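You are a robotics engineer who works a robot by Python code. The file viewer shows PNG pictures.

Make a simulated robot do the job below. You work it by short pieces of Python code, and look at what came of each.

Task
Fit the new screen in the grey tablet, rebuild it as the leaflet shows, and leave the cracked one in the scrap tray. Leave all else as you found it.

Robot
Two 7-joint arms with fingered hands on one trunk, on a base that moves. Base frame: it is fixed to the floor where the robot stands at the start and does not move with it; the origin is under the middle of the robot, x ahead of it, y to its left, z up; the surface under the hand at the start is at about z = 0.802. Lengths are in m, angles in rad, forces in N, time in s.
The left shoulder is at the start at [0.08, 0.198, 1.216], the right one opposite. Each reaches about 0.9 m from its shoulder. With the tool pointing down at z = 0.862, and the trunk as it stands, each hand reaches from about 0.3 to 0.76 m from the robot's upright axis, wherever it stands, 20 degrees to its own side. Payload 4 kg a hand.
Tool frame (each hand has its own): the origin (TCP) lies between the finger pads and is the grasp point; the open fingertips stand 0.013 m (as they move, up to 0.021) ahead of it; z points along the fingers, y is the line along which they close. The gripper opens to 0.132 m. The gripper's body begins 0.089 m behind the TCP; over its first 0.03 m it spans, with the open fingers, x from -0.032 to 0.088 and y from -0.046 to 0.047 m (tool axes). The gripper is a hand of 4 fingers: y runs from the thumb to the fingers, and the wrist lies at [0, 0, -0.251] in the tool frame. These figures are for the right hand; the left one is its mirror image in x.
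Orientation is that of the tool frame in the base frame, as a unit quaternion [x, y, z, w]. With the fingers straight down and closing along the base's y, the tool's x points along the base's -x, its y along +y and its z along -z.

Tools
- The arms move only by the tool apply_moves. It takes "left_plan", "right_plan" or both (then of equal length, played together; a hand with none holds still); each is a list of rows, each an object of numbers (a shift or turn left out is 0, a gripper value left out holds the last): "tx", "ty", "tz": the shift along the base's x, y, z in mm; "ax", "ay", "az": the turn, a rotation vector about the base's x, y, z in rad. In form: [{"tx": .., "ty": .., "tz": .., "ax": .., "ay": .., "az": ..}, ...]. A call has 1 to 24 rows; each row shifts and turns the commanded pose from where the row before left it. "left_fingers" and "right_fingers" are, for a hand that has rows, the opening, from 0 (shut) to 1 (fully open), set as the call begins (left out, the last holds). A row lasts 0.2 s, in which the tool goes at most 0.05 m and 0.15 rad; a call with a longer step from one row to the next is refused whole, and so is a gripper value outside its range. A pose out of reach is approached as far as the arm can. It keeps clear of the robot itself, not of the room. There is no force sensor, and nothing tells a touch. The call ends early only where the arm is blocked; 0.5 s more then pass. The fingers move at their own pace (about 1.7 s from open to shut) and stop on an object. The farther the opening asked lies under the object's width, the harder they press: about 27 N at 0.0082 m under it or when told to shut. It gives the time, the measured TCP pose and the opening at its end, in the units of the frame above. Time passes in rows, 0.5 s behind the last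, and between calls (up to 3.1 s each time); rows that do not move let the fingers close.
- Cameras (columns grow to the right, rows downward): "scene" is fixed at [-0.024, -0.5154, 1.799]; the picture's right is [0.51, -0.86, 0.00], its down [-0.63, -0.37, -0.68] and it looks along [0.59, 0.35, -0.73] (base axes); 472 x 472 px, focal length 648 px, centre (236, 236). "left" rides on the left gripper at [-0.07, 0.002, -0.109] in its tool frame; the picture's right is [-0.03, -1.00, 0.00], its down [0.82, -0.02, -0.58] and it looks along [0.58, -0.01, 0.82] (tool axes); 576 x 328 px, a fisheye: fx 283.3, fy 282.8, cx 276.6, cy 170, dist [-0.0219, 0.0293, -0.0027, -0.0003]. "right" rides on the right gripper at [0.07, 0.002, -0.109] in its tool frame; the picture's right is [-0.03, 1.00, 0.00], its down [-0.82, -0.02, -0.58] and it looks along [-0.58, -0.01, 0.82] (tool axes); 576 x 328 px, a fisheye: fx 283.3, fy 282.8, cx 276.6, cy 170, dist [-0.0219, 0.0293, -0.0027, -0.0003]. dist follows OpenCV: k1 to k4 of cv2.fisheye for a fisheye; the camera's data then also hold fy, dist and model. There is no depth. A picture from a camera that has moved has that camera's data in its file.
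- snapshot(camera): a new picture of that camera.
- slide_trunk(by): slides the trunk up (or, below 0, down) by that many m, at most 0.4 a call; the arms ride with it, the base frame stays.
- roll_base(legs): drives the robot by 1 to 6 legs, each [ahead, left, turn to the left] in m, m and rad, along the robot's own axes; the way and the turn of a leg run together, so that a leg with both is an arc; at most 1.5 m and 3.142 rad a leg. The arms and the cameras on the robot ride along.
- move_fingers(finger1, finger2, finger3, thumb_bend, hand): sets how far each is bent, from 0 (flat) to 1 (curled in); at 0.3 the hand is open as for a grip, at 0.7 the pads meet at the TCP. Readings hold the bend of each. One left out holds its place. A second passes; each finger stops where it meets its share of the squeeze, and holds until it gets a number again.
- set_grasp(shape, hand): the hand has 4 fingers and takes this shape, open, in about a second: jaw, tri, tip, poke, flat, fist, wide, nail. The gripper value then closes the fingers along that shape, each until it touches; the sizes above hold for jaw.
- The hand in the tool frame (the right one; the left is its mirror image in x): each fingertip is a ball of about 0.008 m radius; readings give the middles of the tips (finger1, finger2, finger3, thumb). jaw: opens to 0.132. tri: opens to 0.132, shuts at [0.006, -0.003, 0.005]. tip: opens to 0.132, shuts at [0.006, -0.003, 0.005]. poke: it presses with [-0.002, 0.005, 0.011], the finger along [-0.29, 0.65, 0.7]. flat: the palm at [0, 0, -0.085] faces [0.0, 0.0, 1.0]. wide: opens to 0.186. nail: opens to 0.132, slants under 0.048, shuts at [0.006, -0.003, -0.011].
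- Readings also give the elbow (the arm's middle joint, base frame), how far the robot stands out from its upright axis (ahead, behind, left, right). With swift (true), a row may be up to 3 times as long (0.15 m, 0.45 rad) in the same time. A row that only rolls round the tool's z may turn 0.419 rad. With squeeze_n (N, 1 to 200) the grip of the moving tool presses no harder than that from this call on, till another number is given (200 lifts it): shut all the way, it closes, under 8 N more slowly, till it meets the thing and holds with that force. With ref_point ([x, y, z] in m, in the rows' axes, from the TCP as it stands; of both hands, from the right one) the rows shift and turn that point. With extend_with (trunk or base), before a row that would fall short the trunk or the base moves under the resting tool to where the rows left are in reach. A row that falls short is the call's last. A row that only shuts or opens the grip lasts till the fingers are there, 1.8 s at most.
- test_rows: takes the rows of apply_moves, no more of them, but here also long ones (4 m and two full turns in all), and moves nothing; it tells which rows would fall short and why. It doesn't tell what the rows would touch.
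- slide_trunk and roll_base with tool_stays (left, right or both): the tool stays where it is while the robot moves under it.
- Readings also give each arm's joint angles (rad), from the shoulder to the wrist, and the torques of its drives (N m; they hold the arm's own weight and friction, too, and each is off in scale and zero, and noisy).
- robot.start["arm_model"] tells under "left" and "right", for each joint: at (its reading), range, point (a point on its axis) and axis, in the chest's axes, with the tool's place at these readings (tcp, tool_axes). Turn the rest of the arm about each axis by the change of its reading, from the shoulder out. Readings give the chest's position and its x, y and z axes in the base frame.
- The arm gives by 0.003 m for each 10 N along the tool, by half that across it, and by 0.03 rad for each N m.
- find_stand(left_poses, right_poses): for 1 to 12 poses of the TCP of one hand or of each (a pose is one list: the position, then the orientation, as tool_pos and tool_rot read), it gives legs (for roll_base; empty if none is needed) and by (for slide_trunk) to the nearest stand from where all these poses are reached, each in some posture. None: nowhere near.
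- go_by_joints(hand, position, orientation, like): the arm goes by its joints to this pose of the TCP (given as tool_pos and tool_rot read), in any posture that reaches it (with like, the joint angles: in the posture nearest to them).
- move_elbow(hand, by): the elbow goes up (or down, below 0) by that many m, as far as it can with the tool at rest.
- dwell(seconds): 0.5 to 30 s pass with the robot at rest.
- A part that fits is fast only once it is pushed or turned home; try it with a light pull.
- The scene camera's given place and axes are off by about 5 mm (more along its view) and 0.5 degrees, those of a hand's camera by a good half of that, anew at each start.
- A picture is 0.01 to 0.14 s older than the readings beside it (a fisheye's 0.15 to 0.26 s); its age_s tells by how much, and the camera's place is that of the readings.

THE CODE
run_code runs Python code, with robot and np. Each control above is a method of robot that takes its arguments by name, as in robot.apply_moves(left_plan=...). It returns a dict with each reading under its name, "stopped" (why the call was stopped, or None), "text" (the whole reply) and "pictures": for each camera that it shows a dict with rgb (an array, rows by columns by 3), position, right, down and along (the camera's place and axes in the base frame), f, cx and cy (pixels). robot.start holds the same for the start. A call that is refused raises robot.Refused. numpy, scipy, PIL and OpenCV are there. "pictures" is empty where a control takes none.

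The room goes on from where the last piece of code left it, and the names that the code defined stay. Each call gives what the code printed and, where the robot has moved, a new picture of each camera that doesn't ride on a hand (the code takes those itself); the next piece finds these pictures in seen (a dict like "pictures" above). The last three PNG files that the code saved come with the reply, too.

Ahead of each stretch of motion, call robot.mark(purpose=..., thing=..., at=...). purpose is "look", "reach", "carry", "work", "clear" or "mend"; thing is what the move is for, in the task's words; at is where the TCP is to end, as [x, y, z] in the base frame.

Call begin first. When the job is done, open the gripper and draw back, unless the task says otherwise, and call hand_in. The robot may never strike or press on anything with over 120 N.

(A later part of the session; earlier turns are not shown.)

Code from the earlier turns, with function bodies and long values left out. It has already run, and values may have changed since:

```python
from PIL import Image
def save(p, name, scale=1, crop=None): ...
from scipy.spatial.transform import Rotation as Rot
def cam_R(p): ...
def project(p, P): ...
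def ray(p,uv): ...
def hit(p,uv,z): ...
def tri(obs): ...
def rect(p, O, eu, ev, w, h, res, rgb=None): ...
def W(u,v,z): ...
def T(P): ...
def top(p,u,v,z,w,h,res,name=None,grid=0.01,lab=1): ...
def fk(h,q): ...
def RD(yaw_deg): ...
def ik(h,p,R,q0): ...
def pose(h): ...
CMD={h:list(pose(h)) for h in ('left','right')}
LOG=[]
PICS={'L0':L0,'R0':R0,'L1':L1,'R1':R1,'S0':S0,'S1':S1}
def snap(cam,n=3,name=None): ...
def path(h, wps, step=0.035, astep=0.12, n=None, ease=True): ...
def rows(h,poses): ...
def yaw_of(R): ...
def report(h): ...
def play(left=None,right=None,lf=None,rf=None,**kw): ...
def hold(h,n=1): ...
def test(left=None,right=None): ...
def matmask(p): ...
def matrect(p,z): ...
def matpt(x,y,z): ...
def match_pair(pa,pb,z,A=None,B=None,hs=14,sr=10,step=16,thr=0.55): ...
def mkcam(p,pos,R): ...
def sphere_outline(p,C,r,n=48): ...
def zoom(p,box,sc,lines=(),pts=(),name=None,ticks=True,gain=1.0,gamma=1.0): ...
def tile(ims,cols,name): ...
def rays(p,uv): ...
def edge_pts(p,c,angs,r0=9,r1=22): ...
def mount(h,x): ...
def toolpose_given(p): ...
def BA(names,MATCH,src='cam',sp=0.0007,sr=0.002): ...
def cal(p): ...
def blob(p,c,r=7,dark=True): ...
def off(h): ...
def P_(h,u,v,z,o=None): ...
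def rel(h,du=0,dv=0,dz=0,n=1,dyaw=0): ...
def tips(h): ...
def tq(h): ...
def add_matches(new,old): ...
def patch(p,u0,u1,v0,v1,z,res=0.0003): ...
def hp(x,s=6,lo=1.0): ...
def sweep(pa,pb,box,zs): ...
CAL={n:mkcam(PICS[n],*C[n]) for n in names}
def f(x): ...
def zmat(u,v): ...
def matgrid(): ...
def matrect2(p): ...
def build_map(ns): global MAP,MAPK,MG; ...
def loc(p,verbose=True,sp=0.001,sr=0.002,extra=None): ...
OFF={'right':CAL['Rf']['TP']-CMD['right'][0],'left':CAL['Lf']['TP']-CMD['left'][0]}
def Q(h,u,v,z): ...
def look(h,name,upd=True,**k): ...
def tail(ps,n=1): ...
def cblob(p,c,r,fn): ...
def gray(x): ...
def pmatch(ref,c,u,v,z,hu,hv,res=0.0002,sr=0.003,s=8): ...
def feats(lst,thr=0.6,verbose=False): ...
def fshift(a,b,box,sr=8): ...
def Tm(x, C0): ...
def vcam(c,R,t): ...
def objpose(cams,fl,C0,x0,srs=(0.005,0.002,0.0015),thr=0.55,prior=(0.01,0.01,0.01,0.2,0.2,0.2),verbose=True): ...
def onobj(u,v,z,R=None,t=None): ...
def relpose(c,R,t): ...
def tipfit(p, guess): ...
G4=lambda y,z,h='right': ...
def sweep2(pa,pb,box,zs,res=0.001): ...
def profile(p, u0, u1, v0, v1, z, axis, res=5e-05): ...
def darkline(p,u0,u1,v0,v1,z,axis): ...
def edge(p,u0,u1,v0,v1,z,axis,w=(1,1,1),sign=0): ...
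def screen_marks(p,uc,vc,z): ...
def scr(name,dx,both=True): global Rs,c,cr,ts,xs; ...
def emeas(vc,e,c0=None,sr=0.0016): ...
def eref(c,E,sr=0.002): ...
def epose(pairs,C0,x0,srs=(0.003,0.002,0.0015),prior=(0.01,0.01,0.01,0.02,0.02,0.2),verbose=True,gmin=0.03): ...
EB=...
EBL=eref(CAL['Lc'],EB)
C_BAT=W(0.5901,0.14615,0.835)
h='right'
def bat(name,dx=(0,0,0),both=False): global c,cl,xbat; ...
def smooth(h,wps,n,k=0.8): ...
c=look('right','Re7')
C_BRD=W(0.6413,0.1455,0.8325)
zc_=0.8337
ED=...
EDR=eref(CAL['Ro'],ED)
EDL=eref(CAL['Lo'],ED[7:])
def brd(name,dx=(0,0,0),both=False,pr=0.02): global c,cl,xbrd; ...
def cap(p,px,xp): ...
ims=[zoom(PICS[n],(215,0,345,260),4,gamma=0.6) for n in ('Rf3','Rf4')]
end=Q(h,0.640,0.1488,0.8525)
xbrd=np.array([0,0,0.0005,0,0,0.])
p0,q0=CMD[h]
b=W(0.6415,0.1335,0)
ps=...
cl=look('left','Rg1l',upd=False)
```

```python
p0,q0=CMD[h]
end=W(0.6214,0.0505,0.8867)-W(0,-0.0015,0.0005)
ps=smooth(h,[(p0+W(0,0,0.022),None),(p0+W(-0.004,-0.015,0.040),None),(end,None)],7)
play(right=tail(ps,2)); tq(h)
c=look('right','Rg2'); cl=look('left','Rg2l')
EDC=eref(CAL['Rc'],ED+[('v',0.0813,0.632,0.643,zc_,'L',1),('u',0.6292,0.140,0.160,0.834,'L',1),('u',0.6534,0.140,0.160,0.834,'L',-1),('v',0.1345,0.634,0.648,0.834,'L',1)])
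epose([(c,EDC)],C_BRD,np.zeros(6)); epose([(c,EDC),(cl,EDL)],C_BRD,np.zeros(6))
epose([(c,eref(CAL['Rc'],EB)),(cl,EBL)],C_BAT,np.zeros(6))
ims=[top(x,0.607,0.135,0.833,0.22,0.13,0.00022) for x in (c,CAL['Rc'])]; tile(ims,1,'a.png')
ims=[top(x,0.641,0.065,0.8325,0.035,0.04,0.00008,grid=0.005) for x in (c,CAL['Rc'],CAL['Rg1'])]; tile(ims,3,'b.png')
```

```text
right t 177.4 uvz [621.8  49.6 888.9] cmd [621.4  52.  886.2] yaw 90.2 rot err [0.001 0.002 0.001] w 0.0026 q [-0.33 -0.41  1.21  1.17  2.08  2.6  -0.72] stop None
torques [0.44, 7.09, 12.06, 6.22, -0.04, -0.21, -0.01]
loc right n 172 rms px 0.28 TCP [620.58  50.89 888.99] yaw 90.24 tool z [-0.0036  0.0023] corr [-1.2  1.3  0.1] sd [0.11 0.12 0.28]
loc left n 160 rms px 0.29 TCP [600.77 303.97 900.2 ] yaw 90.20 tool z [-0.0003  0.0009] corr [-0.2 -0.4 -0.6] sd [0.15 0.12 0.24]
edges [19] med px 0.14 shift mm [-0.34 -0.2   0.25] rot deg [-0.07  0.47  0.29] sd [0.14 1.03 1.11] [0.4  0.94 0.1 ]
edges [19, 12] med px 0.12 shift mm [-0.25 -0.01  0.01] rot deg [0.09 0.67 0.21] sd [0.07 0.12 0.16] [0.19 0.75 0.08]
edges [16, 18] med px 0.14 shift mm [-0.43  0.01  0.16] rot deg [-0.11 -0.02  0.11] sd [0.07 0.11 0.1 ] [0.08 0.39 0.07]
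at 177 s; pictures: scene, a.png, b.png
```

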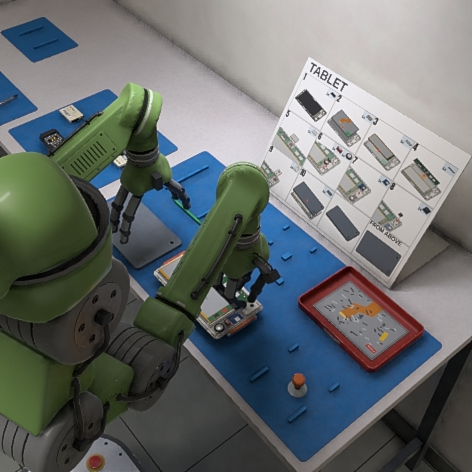

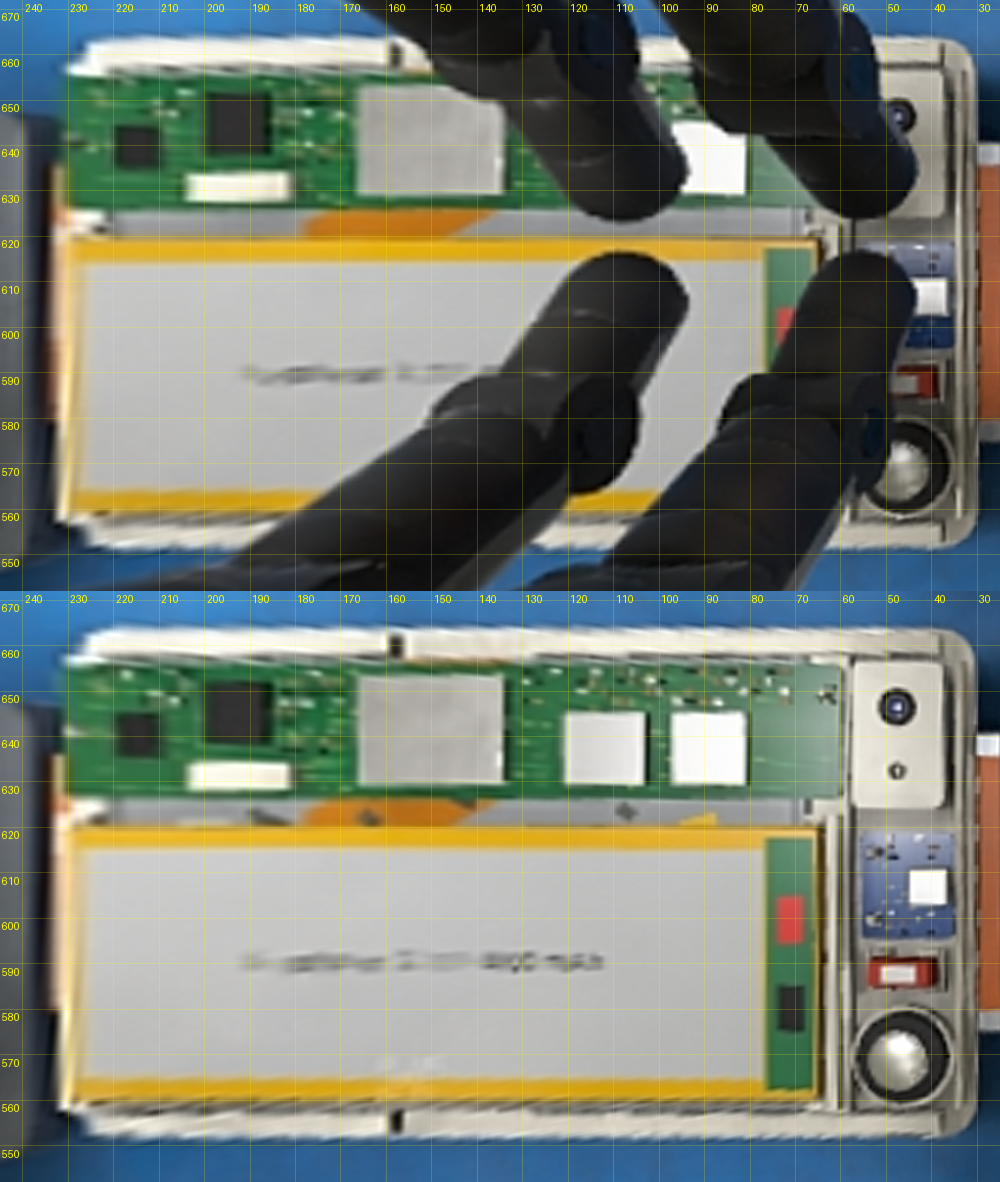

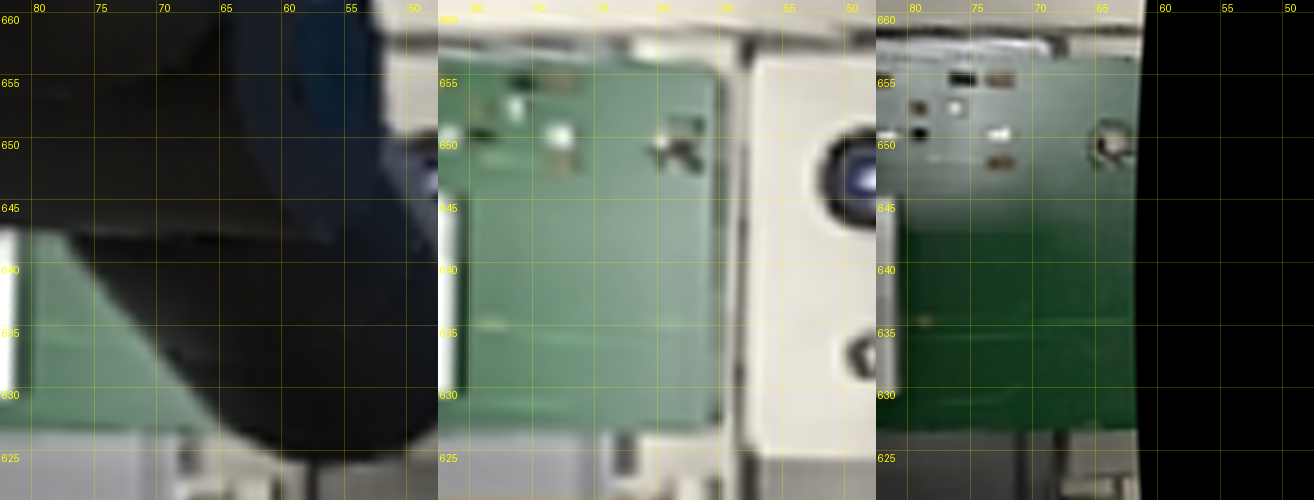

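```python
for e in LOG:
    if e[0]=='left' and e[1]<27: print(round(e[1],1),'cmd',(T(e[2])*1000).round(1),'read',(T(e[4])*1000).round(1))
ks=[k for k in PICS if k.startswith('L') and len(k)==2 and (k[1].isdigit() or k[1] in 'ab')]; print(ks)
for k in ks: print(k,(T(PICS[k]['tp'])*1000).round(1),(PICS[k]['tips']*1000).round(1).tolist(), k in CAL, (T(np.array(CAL[k]['position']))*1000).round(1) if k in CAL else '')
tile([Image.fromarray(PICS[n]['rgb']) for n in ks[2:]],2,'a.png')
print([k for k in PICS if k.startswith('R') and len(k)==2 and (k[1].isdigit() or k[1] in 'ab')])
ims=[top(CAL[n],0.607,0.135,0.8375,0.23,0.14,0.00035) for n in ('L3','L4','R3')]+[top(CAL['Rg2l'],0.595,0.35,0.8117,0.23,0.14,0.00035)]; tile(ims,2,'b.png')
```

```text
6.4 cmd [677.5 218.1 960. ] read [677.  219.5 960.7]
10.3 cmd [605.4 142.2 895. ] read [604. 144. 898.]
11.6 cmd [608.5 132.7 838.5] read [607.8 132.3 841.4]
12.3 cmd [608.5 133.7 839. ] read [607.6 133.8 840.6]
13.2 cmd [608.5 133.7 839. ] read [607.3 133.7 840.7]
14.5 cmd [608.5 133.7 848. ] read [609.1 135.4 849.5]
17.4 cmd [595.4 376.8 824.5] read [595.6 377.4 826.9]
18.5 cmd [595.4 376.8 815.5] read [594.6 378.4 817.4]
19.0 cmd [595.4 376.8 814.2] read [595.  378.1 815.6]
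20.4 cmd [595.4 376.8 814.2] read [595.  378.2 815.7]
22.1 cmd [600.4 298.6 898.5] read [600.8 301.1 899.7]
['L0', 'L1', 'L2', 'L3', 'L4', 'L5', 'L6', 'L7', 'L8', 'L9', 'La', 'Lb']
L0 [465.6 344.7 927.9] [[-17.7, 73.3, 4.9], [18.0, 74.6, 5.0], [18.1, -73.8, 5.4], [-17.8, -73.2, 4.9]] False 
L1 [ 740.3  285.7 1005.4] [[-17.7, 73.3, 4.9], [18.0, 74.6, 5.0], [18.1, -73.8, 5.4], [-17.8, -73.2, 4.9]] True [ 814.7  288.3 1116.7]
L2 [677.  219.5 960.7] [[-17.7, 73.3, 4.9], [18.0, 74.6, 5.0], [18.1, -73.8, 5.4], [-17.8, -73.2, 4.9]] True [ 726.4  271.6 1072.7]
L3 [604. 144. 898.] [[-17.7, 73.3, 4.9], [18.0, 74.6, 5.0], [18.1, -73.8, 5.4], [-17.8, -73.2, 4.9]] True [ 602.4  216.6 1009.4]
L4 [607.8 132.3 841.4] [[-17.7, 73.3, 4.9], [18.0, 74.6, 5.0], [18.1, -73.8, 5.4], [-17.8, -73.2, 4.9]] True [605.6 205.4 953.1]
L5 [607.6 133.8 840.6] [[-18.5, 65.6, 6.3], [17.5, 65.3, 5.6], [17.8, -65.2, 6.3], [-18.5, -66.2, 4.8]] False 
L6 [607.3 133.7 840.7] [[-18.0, 63.0, 6.1], [17.9, 63.2, 5.7], [18.3, -63.2, 6.2], [-17.8, -62.7, 5.0]] False 
L7 [609.1 135.4 849.5] [[-18.0, 63.0, 6.1], [17.9, 63.2, 5.7], [18.3, -63.2, 6.2], [-17.8, -62.7, 5.0]] False 
L8 [595.6 377.4 826.9] [[-18.0, 63.0, 6.1], [17.9, 63.2, 5.7], [18.3, -63.2, 6.2], [-17.8, -62.7, 5.0]] False 
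L9 [594.6 378.4 817.4] [[-18.0, 63.0, 6.1], [17.9, 63.2, 5.7], [18.3, -63.2, 6.2], [-17.8, -62.7, 5.0]] False 
La [595.  378.1 815.6] [[-18.0, 63.0, 6.1], [17.9, 63.2, 5.7], [18.3, -63.2, 6.2], [-17.8, -62.7, 5.0]] False 
Lb [595.  378.2 815.7] [[-17.8, 74.5, 5.5], [18.8, 73.6, 5.6], [18.6, -74.0, 4.7], [-17.8, -74.5, 4.5]] True [593.5 450.  927.5]
['R0', 'R1', 'R3', 'R4', 'R5', 'R7', 'R8']
at 177 s; pictures: a.png, b.png
```

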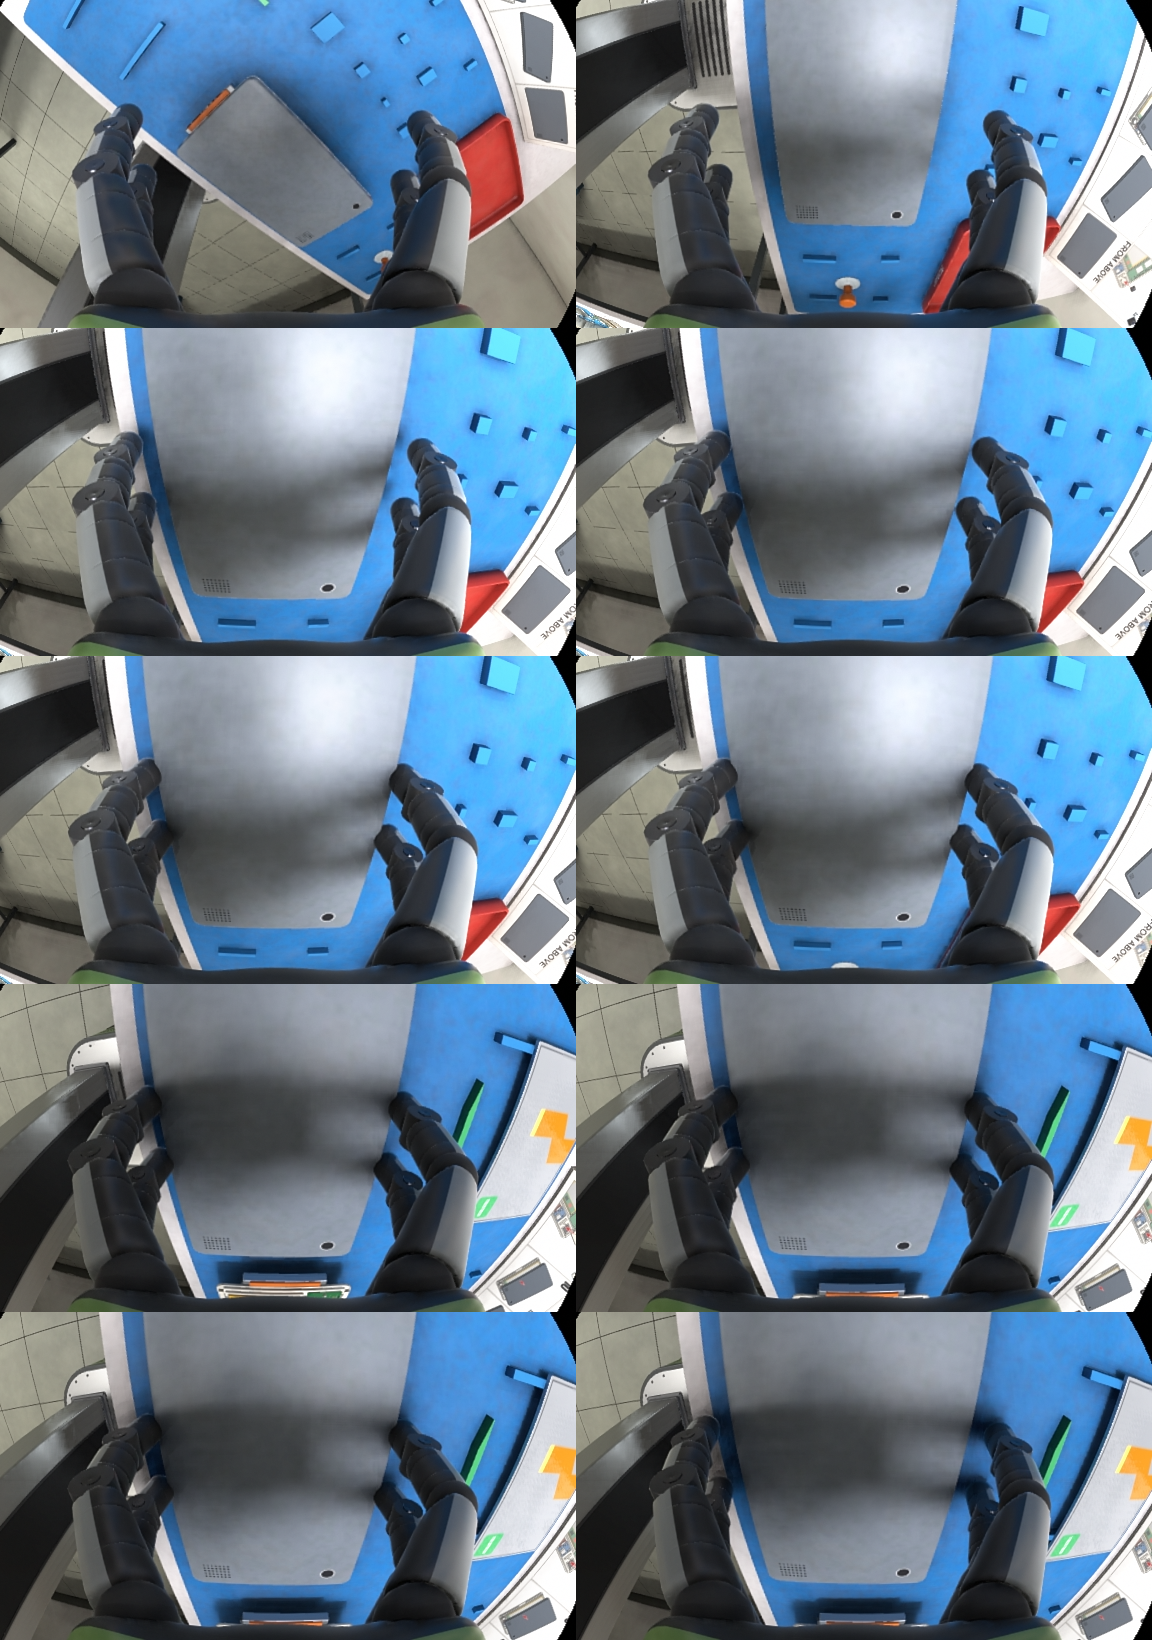

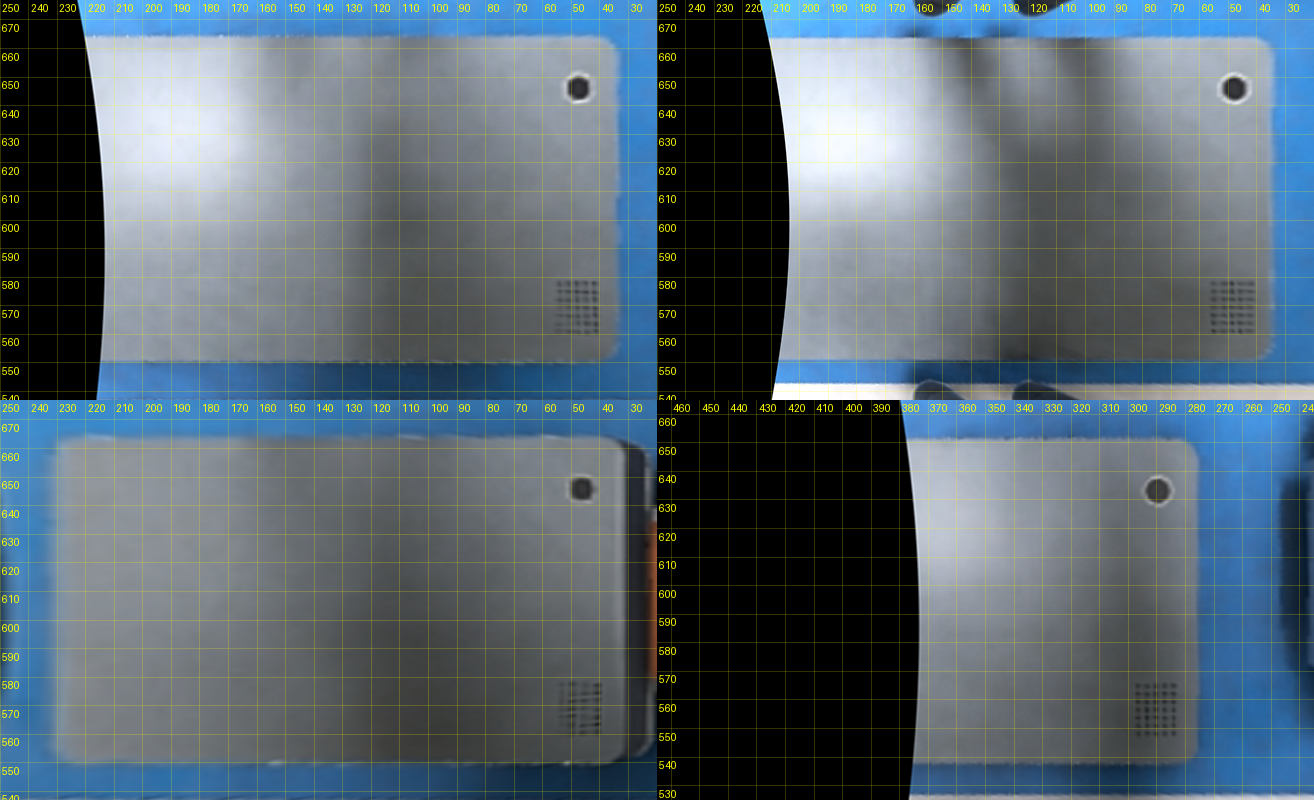

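```python
for n in ('L4','L5','L6','L7','La'):
    print(n,end=' '); CAL[n+'x']=loc(PICS[n])
print('R3',end=' '); CAL['R3x']=loc(PICS['R3'])
zv=0.8375; C_COV=W(0.6071,0.1345,zv)
EC=[('u',0.5505,a,a+0.012,zv,'Y',1) for a in (0.048,0.065,0.082,0.165,0.18,0.195)]+[('u',0.6638,a,a+0.012,zv,'Y',-1) for a in (0.048,0.065,0.082,0.165,0.18,0.195)]+[('v',0.0352,a,a+0.015,zv,'Y',1) for a in (0.565,0.59,0.61,0.635)]+[('u',0.6422,0.047,0.049,zv,'L',-1),('u',0.6500,0.047,0.049,zv,'L',1),('v',0.0440,0.645,0.647,zv,'L',-1),('v',0.0520,0.645,0.647,zv,'L',1)]
for n in ('L4x','L5x','L6x','L3','R3x'):
    print(n,[None if emeas(CAL[n],e,sr=0.002)[0] is None else round(emeas(CAL[n],e,sr=0.002)[0]*1000,2) for e in EC])
ECL=eref(CAL['L5x'],EC); print(len(ECL))
for n,x0 in (('L4x',(0,0,0)),('L6x',(0,0,0)),('L7x',(0.001,0.001,0.009)),('Lax',(-0.0123,0.2444,-0.0252))):
    x=epose([(CAL[n],ECL)],C_COV,np.r_[x0,0,0,0]); relpose(CAL[n],*Tm(x,C_COV))
xcov=epose([(CAL['Rg2l'],ECL)],C_COV,x,prior=(0.01,0.01,0.0002,0.002,0.002,0.2))
```

```text
L4 loc left n 151 rms px 0.38 TCP [607.55 132.99 840.94] yaw 90.03 tool z [0.0035 0.004 ] corr [-0.3  0.7 -0.5] sd [0.14 0.1  0.17]
L5 loc left n 152 rms px 0.40 TCP [607.75 134.61 841.02] yaw 90.06 tool z [0.0055 0.003 ] corr [0.1 0.8 0.4] sd [0.14 0.11 0.17]
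L6 loc left n 152 rms px 0.40 TCP [607.21 134.43 841.08] yaw 90.09 tool z [0.0054 0.0036] corr [-0.1  0.7  0.4] sd [0.14 0.11 0.17]
L7 loc left n 125 rms px 0.41 TCP [608.74 134.44 849.3 ] yaw 90.07 tool z [0.0052 0.0043] corr [-0.4 -1.  -0.2] sd [0.16 0.12 0.2 ]
La loc left n 72 rms px 0.37 TCP [595.68 377.15 815.8 ] yaw 89.98 tool z [0.0003 0.0029] corr [ 0.7 -0.9  0.2] sd [0.15 0.1  0.23]
R3 loc right n 249 rms px 0.17 TCP [609.   -84.63 916.03] yaw 90.81 tool z [0.0004 0.0001] corr [ 0.2 -0.4 -1.2] sd [0.15 0.13 0.15]
L4x [550.78, 550.76, 550.81, 551.19, 551.23, 551.25, 664.36, 664.31, 664.13, 664.08, 664.08, 664.05, 34.68, 34.72, 34.72, 34.71, 642.38, 649.87, 44.55, 51.83]
L5x [550.69, 550.63, 550.66, 551.02, 551.08, 551.1, 664.38, 664.31, 664.2, 664.15, 664.18, 664.15, 34.37, 34.49, 34.58, 34.45, 642.22, 650.13, 44.25, 51.77]
L6x [550.63, 550.65, 550.64, 551.0, 551.02, 551.05, 664.33, 664.31, 664.15, 664.08, 664.08, 664.03, 34.37, 34.56, 34.5, 34.51, 642.36, 649.84, 44.16, 51.64]
L3 [549.95, 549.86, 549.89, 550.37, 550.42, 550.47, 664.7, 664.69, 664.51, 664.71, 664.66, 664.69, 34.02, 34.35, 33.94, 34.2, 642.45, 649.86, 44.33, 51.12]
R3x [549.42, 549.5, 549.73, 550.02, 550.0, 549.94, 664.8, 664.62, 664.45, 664.36, 664.29, 664.12, 36.99, None, None, 36.81, 642.6, 649.59, 43.21, 50.52]
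20
edges [20] med px 0.03 shift mm [ 0.08 -0.11 -0.21] rot deg [-0.05  0.08 -0.  ] sd [0.1  0.3  0.08] [0.08 0.18 0.04]
TCP in object frame [607.46 133.09 841.14] rot deg (u,v,z) [ 0.28 -0.28  0.03]
edges [20] med px 0.04 shift mm [ 0.   -0.24 -0.02] rot deg [-0.01  0.11  0.02] sd [0.09 0.3  0.09] [0.08 0.18 0.04]
TCP in object frame [607.2  134.67 841.1 ] rot deg (u,v,z) [ 0.22 -0.42  0.07]
edges [20] med px 0.07 shift mm [ 1.3  -0.43  8.07] rot deg [ 0.25 -0.48 -0.04] sd [0.1  0.31 0.09] [0.09 0.19 0.04]
TCP in object frame [607.47 134.88 841.23] rot deg (u,v,z) [0.   0.18 0.11]
edges [20] med px 0.05 shift mm [-11.73 241.97 -25.42] rot deg [-0.18 -0.09 -0.13] sd [0.1  0.31 0.09] [0.09 0.19 0.04]
TCP in object frame [607.41 135.17 841.23] rot deg (u,v,z) [0.34 0.07 0.11]
edges [14] med px 0.25 shift mm [-13.05 241.71 -25.3 ] rot deg [-0.24 -0.08  0.11] sd [0.27 0.17 0.18] [0.11 0.11 0.2 ]
at 177 s; pictures: none, as the robot has not moved
```

```python
h='left'
robot.mark(purpose='reach',thing='cover',at=W(0.5952,0.3768,0.8158).tolist())
Rl=Rot.from_quat([-0.56870542,0.82254127,0,0]); end=W(0.5952,0.3762,0.8144)
pl=smooth('left',[(end+W(0.001,-0.012,0.045),Rl),(end+W(0,0,0.022),Rl),(end,Rl)],9)
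pr=smooth('right',[(W(0.612,-0.035,0.889),None)],6)
play(left=tail(pl,2),right=pr,lf=0.95,rf=1.0); tq(h); tips(h)
def cov(name,dx=(0,0,0)):
    global xcov,c
    c=look('left',name,upd=False)
    xcov=epose([(c,ECL)],C_COV,xcov+np.r_[dx,0,0,0]); return relpose(c,*Tm(xcov,C_COV))
cov('Lh1')
save(PICS['Lh1'],'a.png',2)
cr=look('right','Rh1'); save(PICS['Rh1'],'b.png',2)
ims=[top(x,0.607,0.135,0.833,0.22,0.13,0.00022) for x in (cr,CAL['Rc'])]; tile(ims,1,'c.png')
```

```text
left t 179.7 uvz [593.8 379.4 815.7] cmd [595.2 376.2 814.4] yaw 90.2 rot err [0.001 0.002 0.004] w 0.1247 q [ 0.17 -0.55  1.09  1.27  2.32  2.28 -1.01] stop None
right t 179.7 uvz [611.8 -38.1 891.1] cmd [612. -35. 889.] yaw 90.2 rot err [-0.001  0.003  0.001] w 0.1313 q [-0.1  -0.57  1.31  1.23  2.08  2.59 -0.94] stop None
torques [0.38, 6.51, 11.55, 5.81, -0.06, -0.1, -0.06]
tips tool [[-18.2, 69.4, 5.2], [17.8, 69.5, 5.3], [18.1, -71.5, 5.8], [-18.2, -71.0, 5.1]]
tips uvz [[524.3, 397.4, 810.6], [524.3, 361.4, 810.5], [665.3, 361.6, 809.8], [664.7, 397.9, 810.5]]
loc left n 70 rms px 0.30 TCP [593.5  376.55 815.63] yaw 90.07 tool z [-0.0003 -0.0016] corr [-0.3 -2.9 -0.1] sd [0.17 0.11 0.23]
edges [20] med px 0.07 shift mm [-12.32 242.49 -26.45] rot deg [-0.04  0.08 -0.15] sd [0.1  0.31 0.09] [0.09 0.2  0.04]
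TCP in object frame [605.81 134.05 842.08] rot deg (u,v,z) [-0.06 -0.06  0.22]
loc right n 211 rms px 0.44 TCP [610.59 -36.95 891.52] yaw 90.26 tool z [-0.0046  0.0019] corr [-1.2  1.2  0.4] sd [0.11 0.11 0.16]
at 180 s; pictures: scene, a.png, b.png, c.png
```

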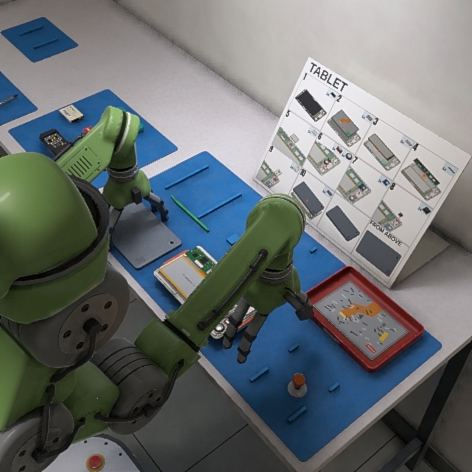

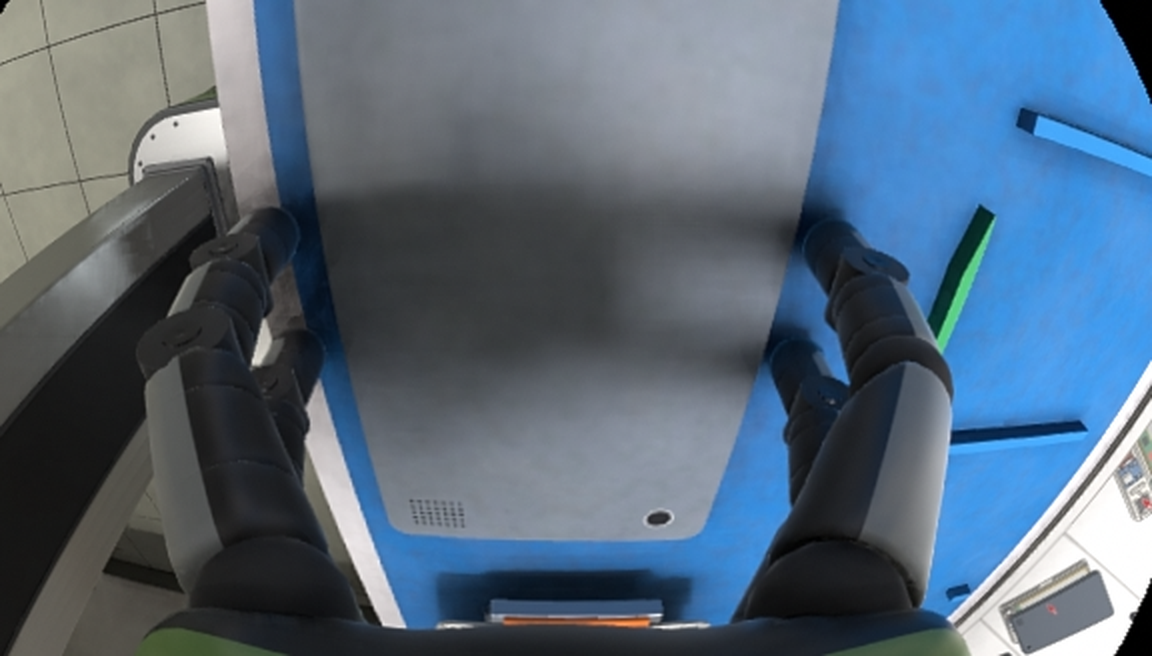

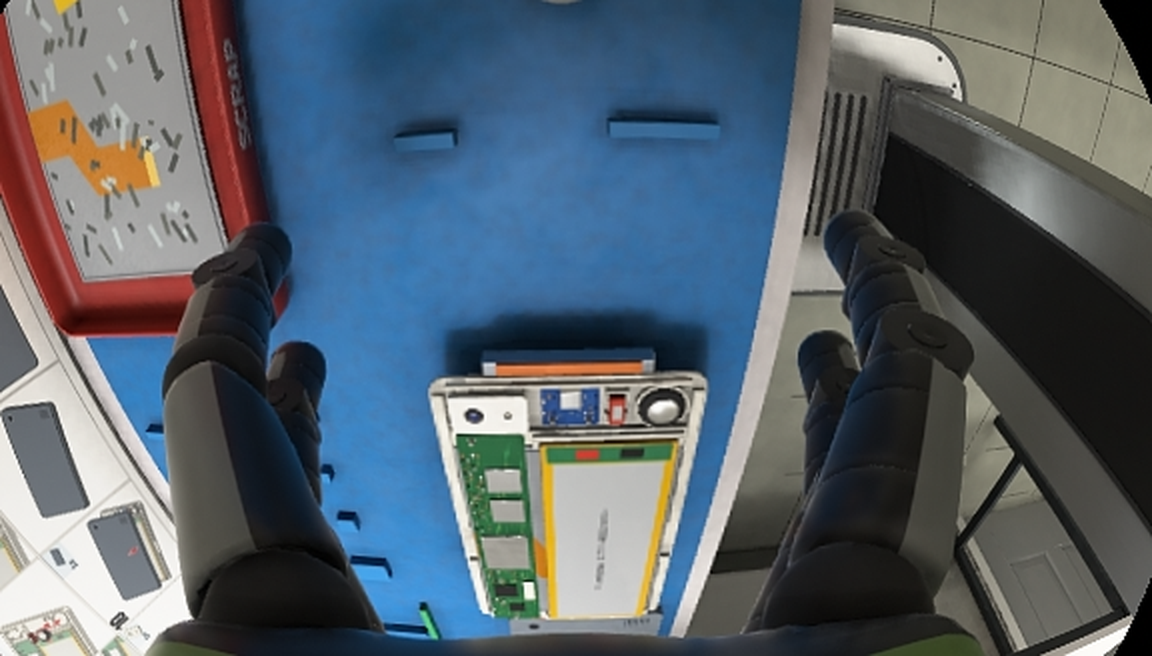

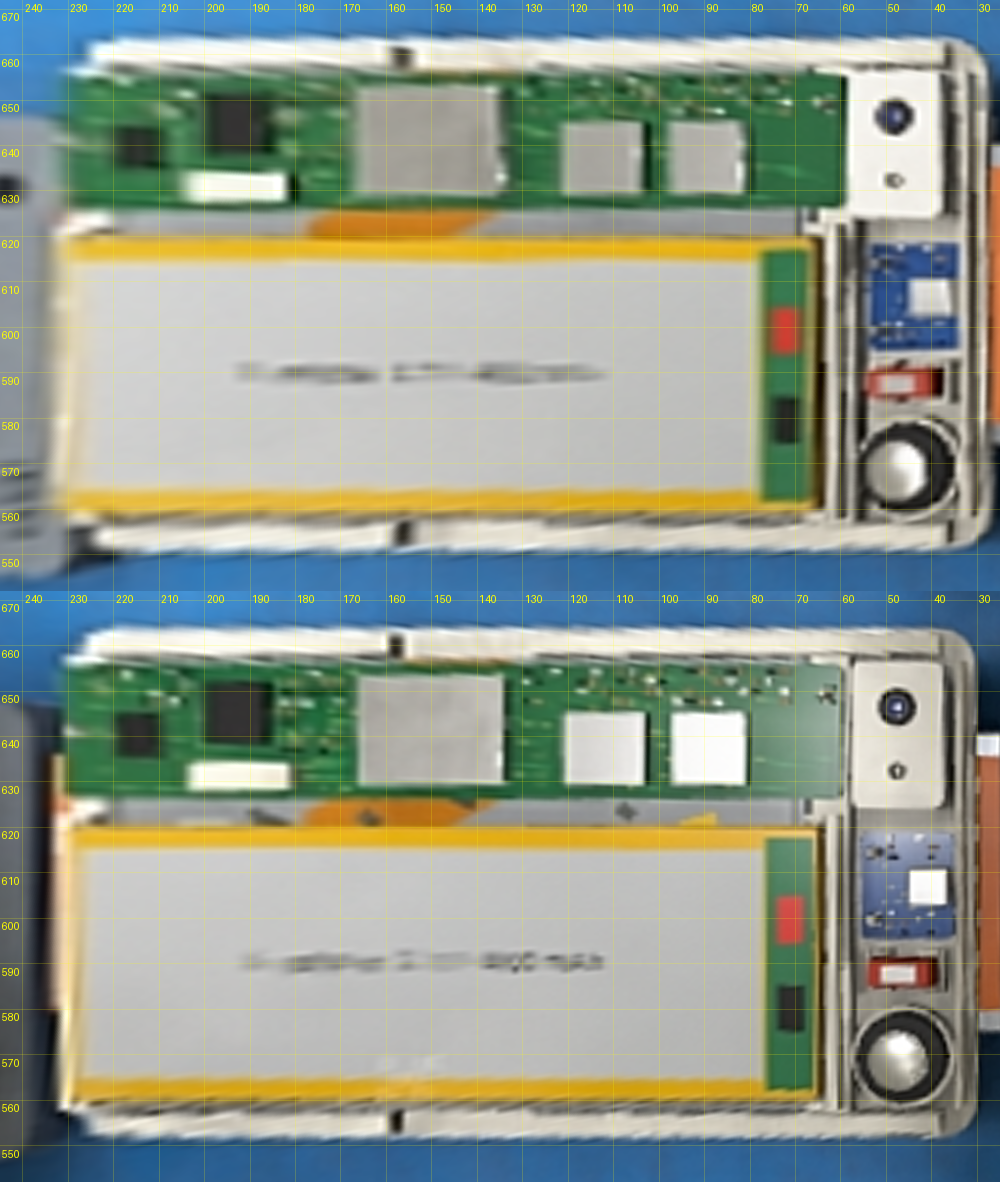

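```python
play(left=tail(rel(h,du=0.001,dz=0.0003,n=1),3),lf=0.0,squeeze_n=25); tq(h); tips(h)
cov('Lh2')
robot.mark(purpose='carry',thing='cover',at=W(0.607,0.1345,0.842).tolist())
p0,q0=CMD[h]
play(left=[(p0+W(0,0,dz),q0) for dz in (0.002,0.006,0.012,0.016,0.016,0.016)]); tq(h); tips(h)
pin,Rin=cov('Lh3',(0,0,0.014))
save(PICS['Lh3'],'a.png',2)
```

```text
left t 181.0 uvz [594.1 377.4 817.1] cmd [596.2 376.2 814.7] yaw 90.2 rot err [0.001 0.002 0.004] w 0.1112 q [ 0.16 -0.54  1.09  1.26  2.31  2.28 -1.  ] stop None
torques [0.43, 6.35, 11.72, 6.27, -0.09, -0.01, -0.02]
tips tool [[-17.8, 62.5, 5.9], [17.6, 61.7, 6.2], [18.1, -62.8, 5.8], [-18.4, -63.1, 5.5]]
tips uvz [[531.5, 395.0, 811.3], [532.5, 359.6, 811.0], [657.0, 359.6, 811.2], [657.1, 396.1, 811.5]]
loc left n 80 rms px 0.36 TCP [594.76 376.84 816.05] yaw 90.08 tool z [ 0.0005 -0.0008] corr [ 0.7 -0.6 -1. ] sd [0.15 0.1  0.21]
edges [20] med px 0.06 shift mm [-12.   242.49 -26.18] rot deg [-0.18 -0.01 -0.14] sd [0.1  0.31 0.09] [0.09 0.19 0.04]
TCP in object frame [606.76 134.34 842.23] rot deg (u,v,z) [ 0.13 -0.01  0.22]
left t 182.3 uvz [594.8 376.7 833.3] cmd [596.2 376.2 830.7] yaw 90.2 rot err [0.001 0.002 0.004] w 0.1111 q [ 0.16 -0.56  1.14  1.26  2.27  2.34 -1.05] stop None
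torques [-0.02, 6.91, 11.94, 6.24, -0.13, -0.04, -0.04]
tips tool [[-17.8, 62.5, 5.9], [17.6, 61.7, 6.2], [18.1, -62.8, 5.8], [-18.4, -63.1, 5.5]]
tips uvz [[532.2, 394.3, 827.5], [533.1, 358.9, 827.2], [657.6, 358.9, 827.4], [657.8, 395.4, 827.7]]
loc left n 69 rms px 0.32 TCP [594.47 376.76 832.91] yaw 90.13 tool z [ 0.0003 -0.0006] corr [-0.3  0.  -0.4] sd [0.17 0.12 0.25]
edges [20] med px 0.10 shift mm [-12.33 241.65  -9.63] rot deg [-0.28  0.23 -0.02] sd [0.11 0.34 0.09] [0.09 0.23 0.04]
TCP in object frame [606.78 135.09 842.54] rot deg (u,v,z) [ 0.25 -0.24  0.15]
at 182 s; pictures: scene, a.png
```

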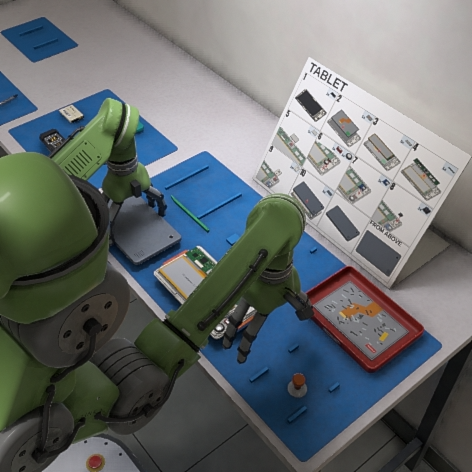

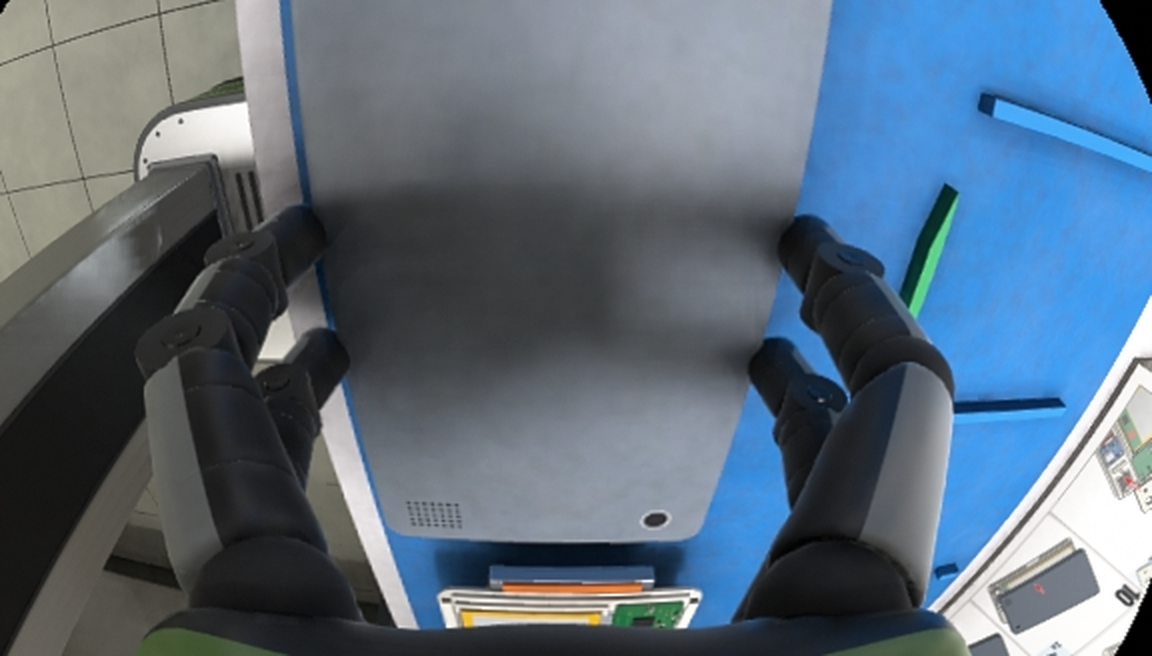

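```python
OFF[h]=W(-0.0013,0.0006,0.0025)
Rc=Rot.from_rotvec(W(*np.radians([0.1,0.0,0.12])))*Rl
p0=CMD[h][0]; end=Q(h,0.6068,0.1345,0.8523)
ps=smooth(h,[(p0+W(0,-0.004,0.020),None),(p0+W(0.001,-0.022,0.033),None),(end+W(-0.001,0.035,0.014),Rc),(end+W(0,0.005,0.006),Rc),(end,Rc)],13)
print([(T(p)*1000).round(0).tolist() for p,q in ps])
play(left=tail(ps,2)); tq(h); tips(h)
xcov=np.array([0,0,0.010,0,0,0.])
cov('Lh4')
cr=look('right','Rh4')
ECR=eref(CAL['R3x'],EC[:12]+EC[16:]); epose([(cr,ECR)],C_COV,xcov,prior=(0.01,0.01,0.0003,0.002,0.002,0.2))
save(PICS['Lh4'],'a.png',2); zoom(PICS['Rh4'],(190,160,380,328),6,name='b.png',gamma=0.8)
```

```text
[[596.0, 375.0, 835.0], [596.0, 374.0, 844.0], [597.0, 366.0, 855.0], [598.0, 346.0, 864.0], [599.0, 317.0, 864.0], [601.0, 282.0, 864.0], [603.0, 245.0, 864.0], [605.0, 210.0, 864.0], [606.0, 180.0, 864.0], [607.0, 158.0, 861.0], [608.0, 144.0, 857.0], [608.0, 137.0, 853.0], [608.0, 134.0, 850.0]]
left t 186.0 uvz [605.1 136.6 849.8] cmd [608.1 133.9 849.8] yaw 90.2 rot err [-0.001  0.002  0.002] w 0.1111 q [-0.5  -0.3   1.    1.21  2.18  2.47 -0.47] stop None
torques [0.72, 9.57, 12.44, 6.23, -0.05, -0.16, -0.04]
tips tool [[-17.8, 62.5, 5.9], [17.6, 61.7, 6.2], [18.1, -62.8, 5.8], [-18.4, -63.1, 5.5]]
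tips uvz [[542.5, 154.1, 844.0], [543.4, 118.7, 843.7], [667.9, 118.7, 843.9], [668.1, 155.2, 844.2]]
loc left n 143 rms px 0.28 TCP [605.22 135.68 851.76] yaw 90.21 tool z [-0.0002  0.0013] corr [ 0.2 -0.9  2. ] sd [0.14 0.14 0.24]
edges [20] med px 0.07 shift mm [-1.61  1.14  9.27] rot deg [-0.29  0.14  0.  ] sd [0.1  0.31 0.09] [0.09 0.2  0.04]
TCP in object frame [606.82 134.51 842.49] rot deg (u,v,z) [ 0.36 -0.13  0.21]
loc right n 178 rms px 0.46 TCP [610.62 -37.36 891.16] yaw 90.26 tool z [-0.0036  0.0026] corr [-1.2  1.2  0.2] sd [0.11 0.13 0.17]
edges [16] med px 0.20 shift mm [-1.45  1.84  8.91] rot deg [-0.23  0.13 -0.09] sd [0.1  0.38 0.18] [0.1  0.11 0.08]
at 186 s; pictures: scene, a.png, b.png
```

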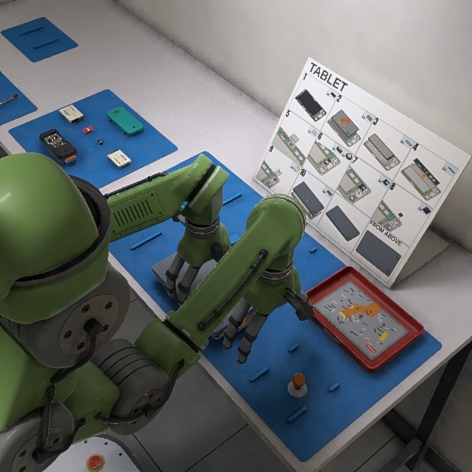

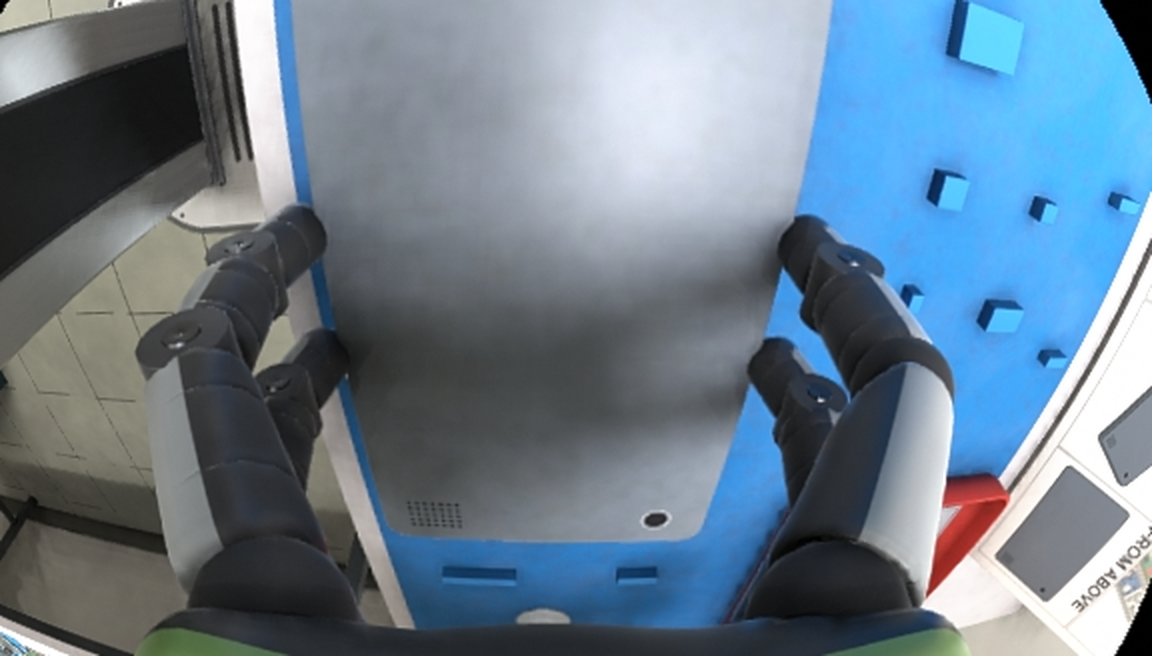

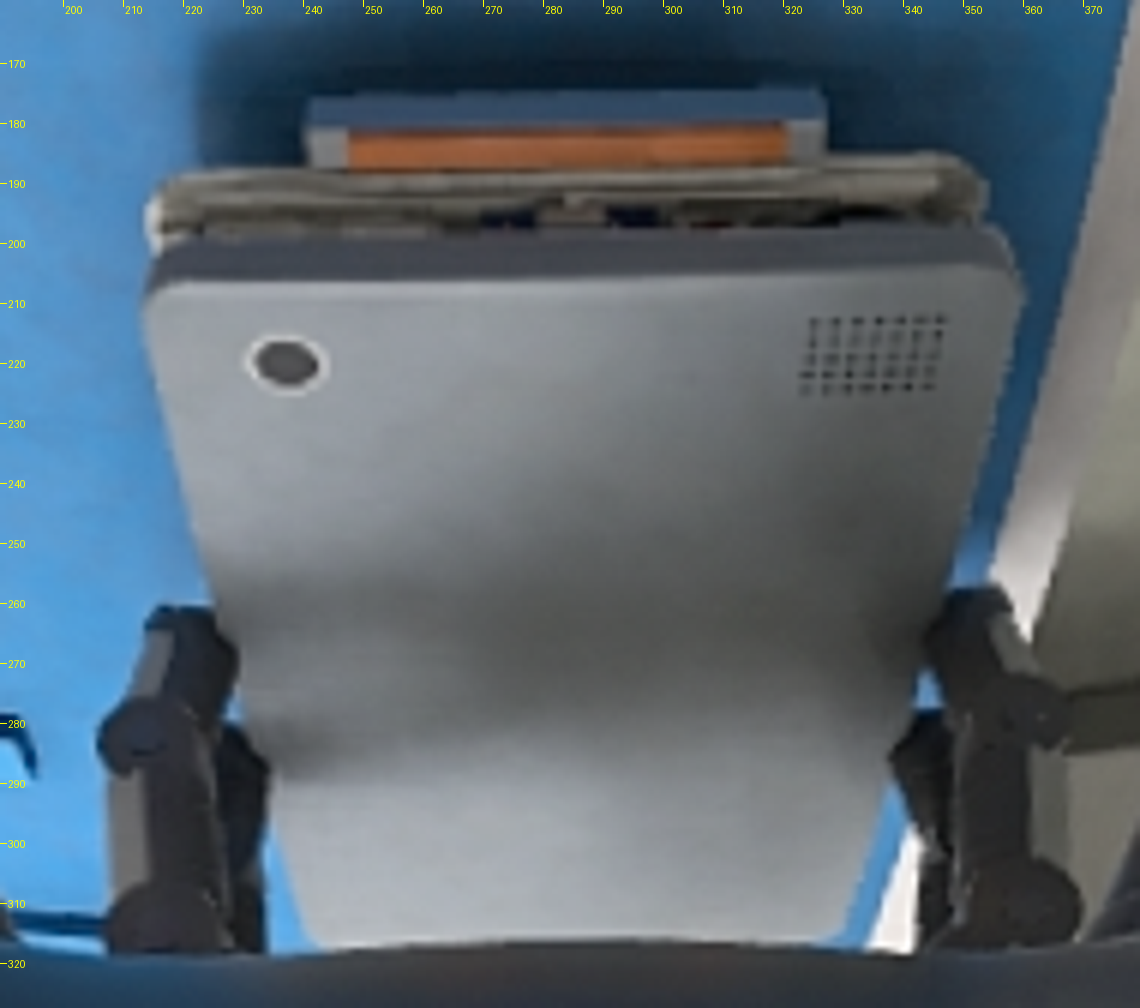

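```python
q1=Rot.from_rotvec(W(*np.radians([0.15,-0.05,0])))*CMD[h][1]
play(left=tail(path(h,[(CMD[h][0]+W(0.0007,-0.0002,-0.0046),q1)],n=2,ease=False),2)); tq(h)
def cov2(name,dx=(0,0,0)):
    global cr
    cov(name,dx); cr=look('right',name+'r',upd=False); return epose([(cr,ECR)],C_COV,xcov,prior=(0.01,0.01,0.0003,0.002,0.002,0.2))
cov2('Lh5',(0.0014,-0.0012,-0.0042))
zoom(PICS['Lh5r'],(200,170,370,230),7,name='a.png',gamma=0.8);
```

```text
left t 186.9 uvz [608.5 136.  846.9] cmd [608.8 133.7 845.2] yaw 90.2 rot err [-0.003  0.003  0.002] w 0.1111 q [-0.5  -0.29  0.98  1.21  2.19  2.45 -0.46] stop None
torques [0.1, 8.72, 12.52, 6.58, -0.09, -0.06, -0.01]
loc left n 144 rms px 0.38 TCP [607.33 135.39 847.07] yaw 90.24 tool z [-0.001   0.0021] corr [-1.1 -0.7  0.2] sd [0.15 0.13 0.21]
edges [20] med px 0.05 shift mm [0.52 1.02 4.58] rot deg [-0.2   0.03  0.01] sd [0.1  0.3  0.09] [0.09 0.19 0.04]
TCP in object frame [606.8  134.35 842.5 ] rot deg (u,v,z) [0.32 0.03 0.23]
loc right n 169 rms px 0.40 TCP [610.57 -37.33 891.19] yaw 90.24 tool z [-0.0035  0.0022] corr [-1.3  1.2  0.2] sd [0.11 0.13 0.17]
edges [16] med px 0.19 shift mm [0.71 1.02 4.14] rot deg [-0.15  0.02 -0.08] sd [0.09 0.38 0.18] [0.1  0.11 0.08]
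at 187 s; pictures: scene, a.png
```

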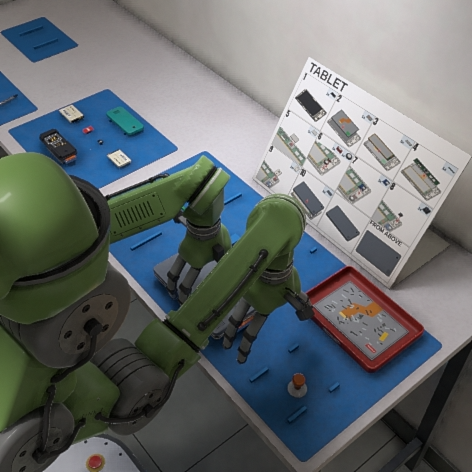

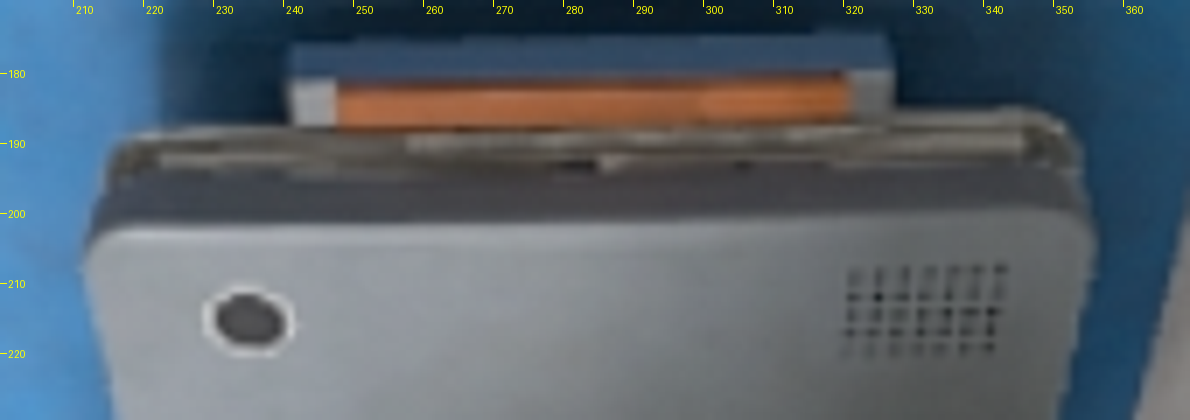

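```python
play(left=tail(rel(h,du=-0.0004,dv=-0.0009,dz=-0.0015,n=1),2)); tq(h)
cov2('Lh6',(-0.0004,-0.0009,-0.0015))
zoom(PICS['Lh6r'],(200,170,370,230),7,name='a.png',gamma=0.8);
```

```text
left t 187.6 uvz [607.8 134.3 845.5] cmd [608.4 132.8 843.7] yaw 90.2 rot err [-0.003  0.003  0.002] w 0.1111 q [-0.51 -0.28  0.98  1.21  2.2   2.44 -0.45] stop None
torques [0.36, 8.54, 12.35, 6.64, -0.03, -0.04, -0.03]
loc left n 124 rms px 0.39 TCP [606.95 133.43 845.61] yaw 90.18 tool z [-0.0003  0.0013] corr [-0.9 -0.9  0.1] sd [0.16 0.13 0.21]
edges [20] med px 0.04 shift mm [ 0.1  -0.77  3.13] rot deg [-0.23 -0.1  -0.06] sd [0.1  0.3  0.09] [0.09 0.19 0.04]
TCP in object frame [606.85 134.17 842.47] rot deg (u,v,z) [0.31 0.12 0.24]
loc right n 171 rms px 0.37 TCP [610.54 -37.33 891.24] yaw 90.25 tool z [-0.0038  0.002 ] corr [-1.4  1.2  0.3] sd [0.11 0.13 0.17]
edges [16] med px 0.07 shift mm [ 0.24 -0.53  2.83] rot deg [-0.19 -0.11 -0.17] sd [0.09 0.35 0.18] [0.1  0.11 0.07]
at 188 s; pictures: scene, a.png
```

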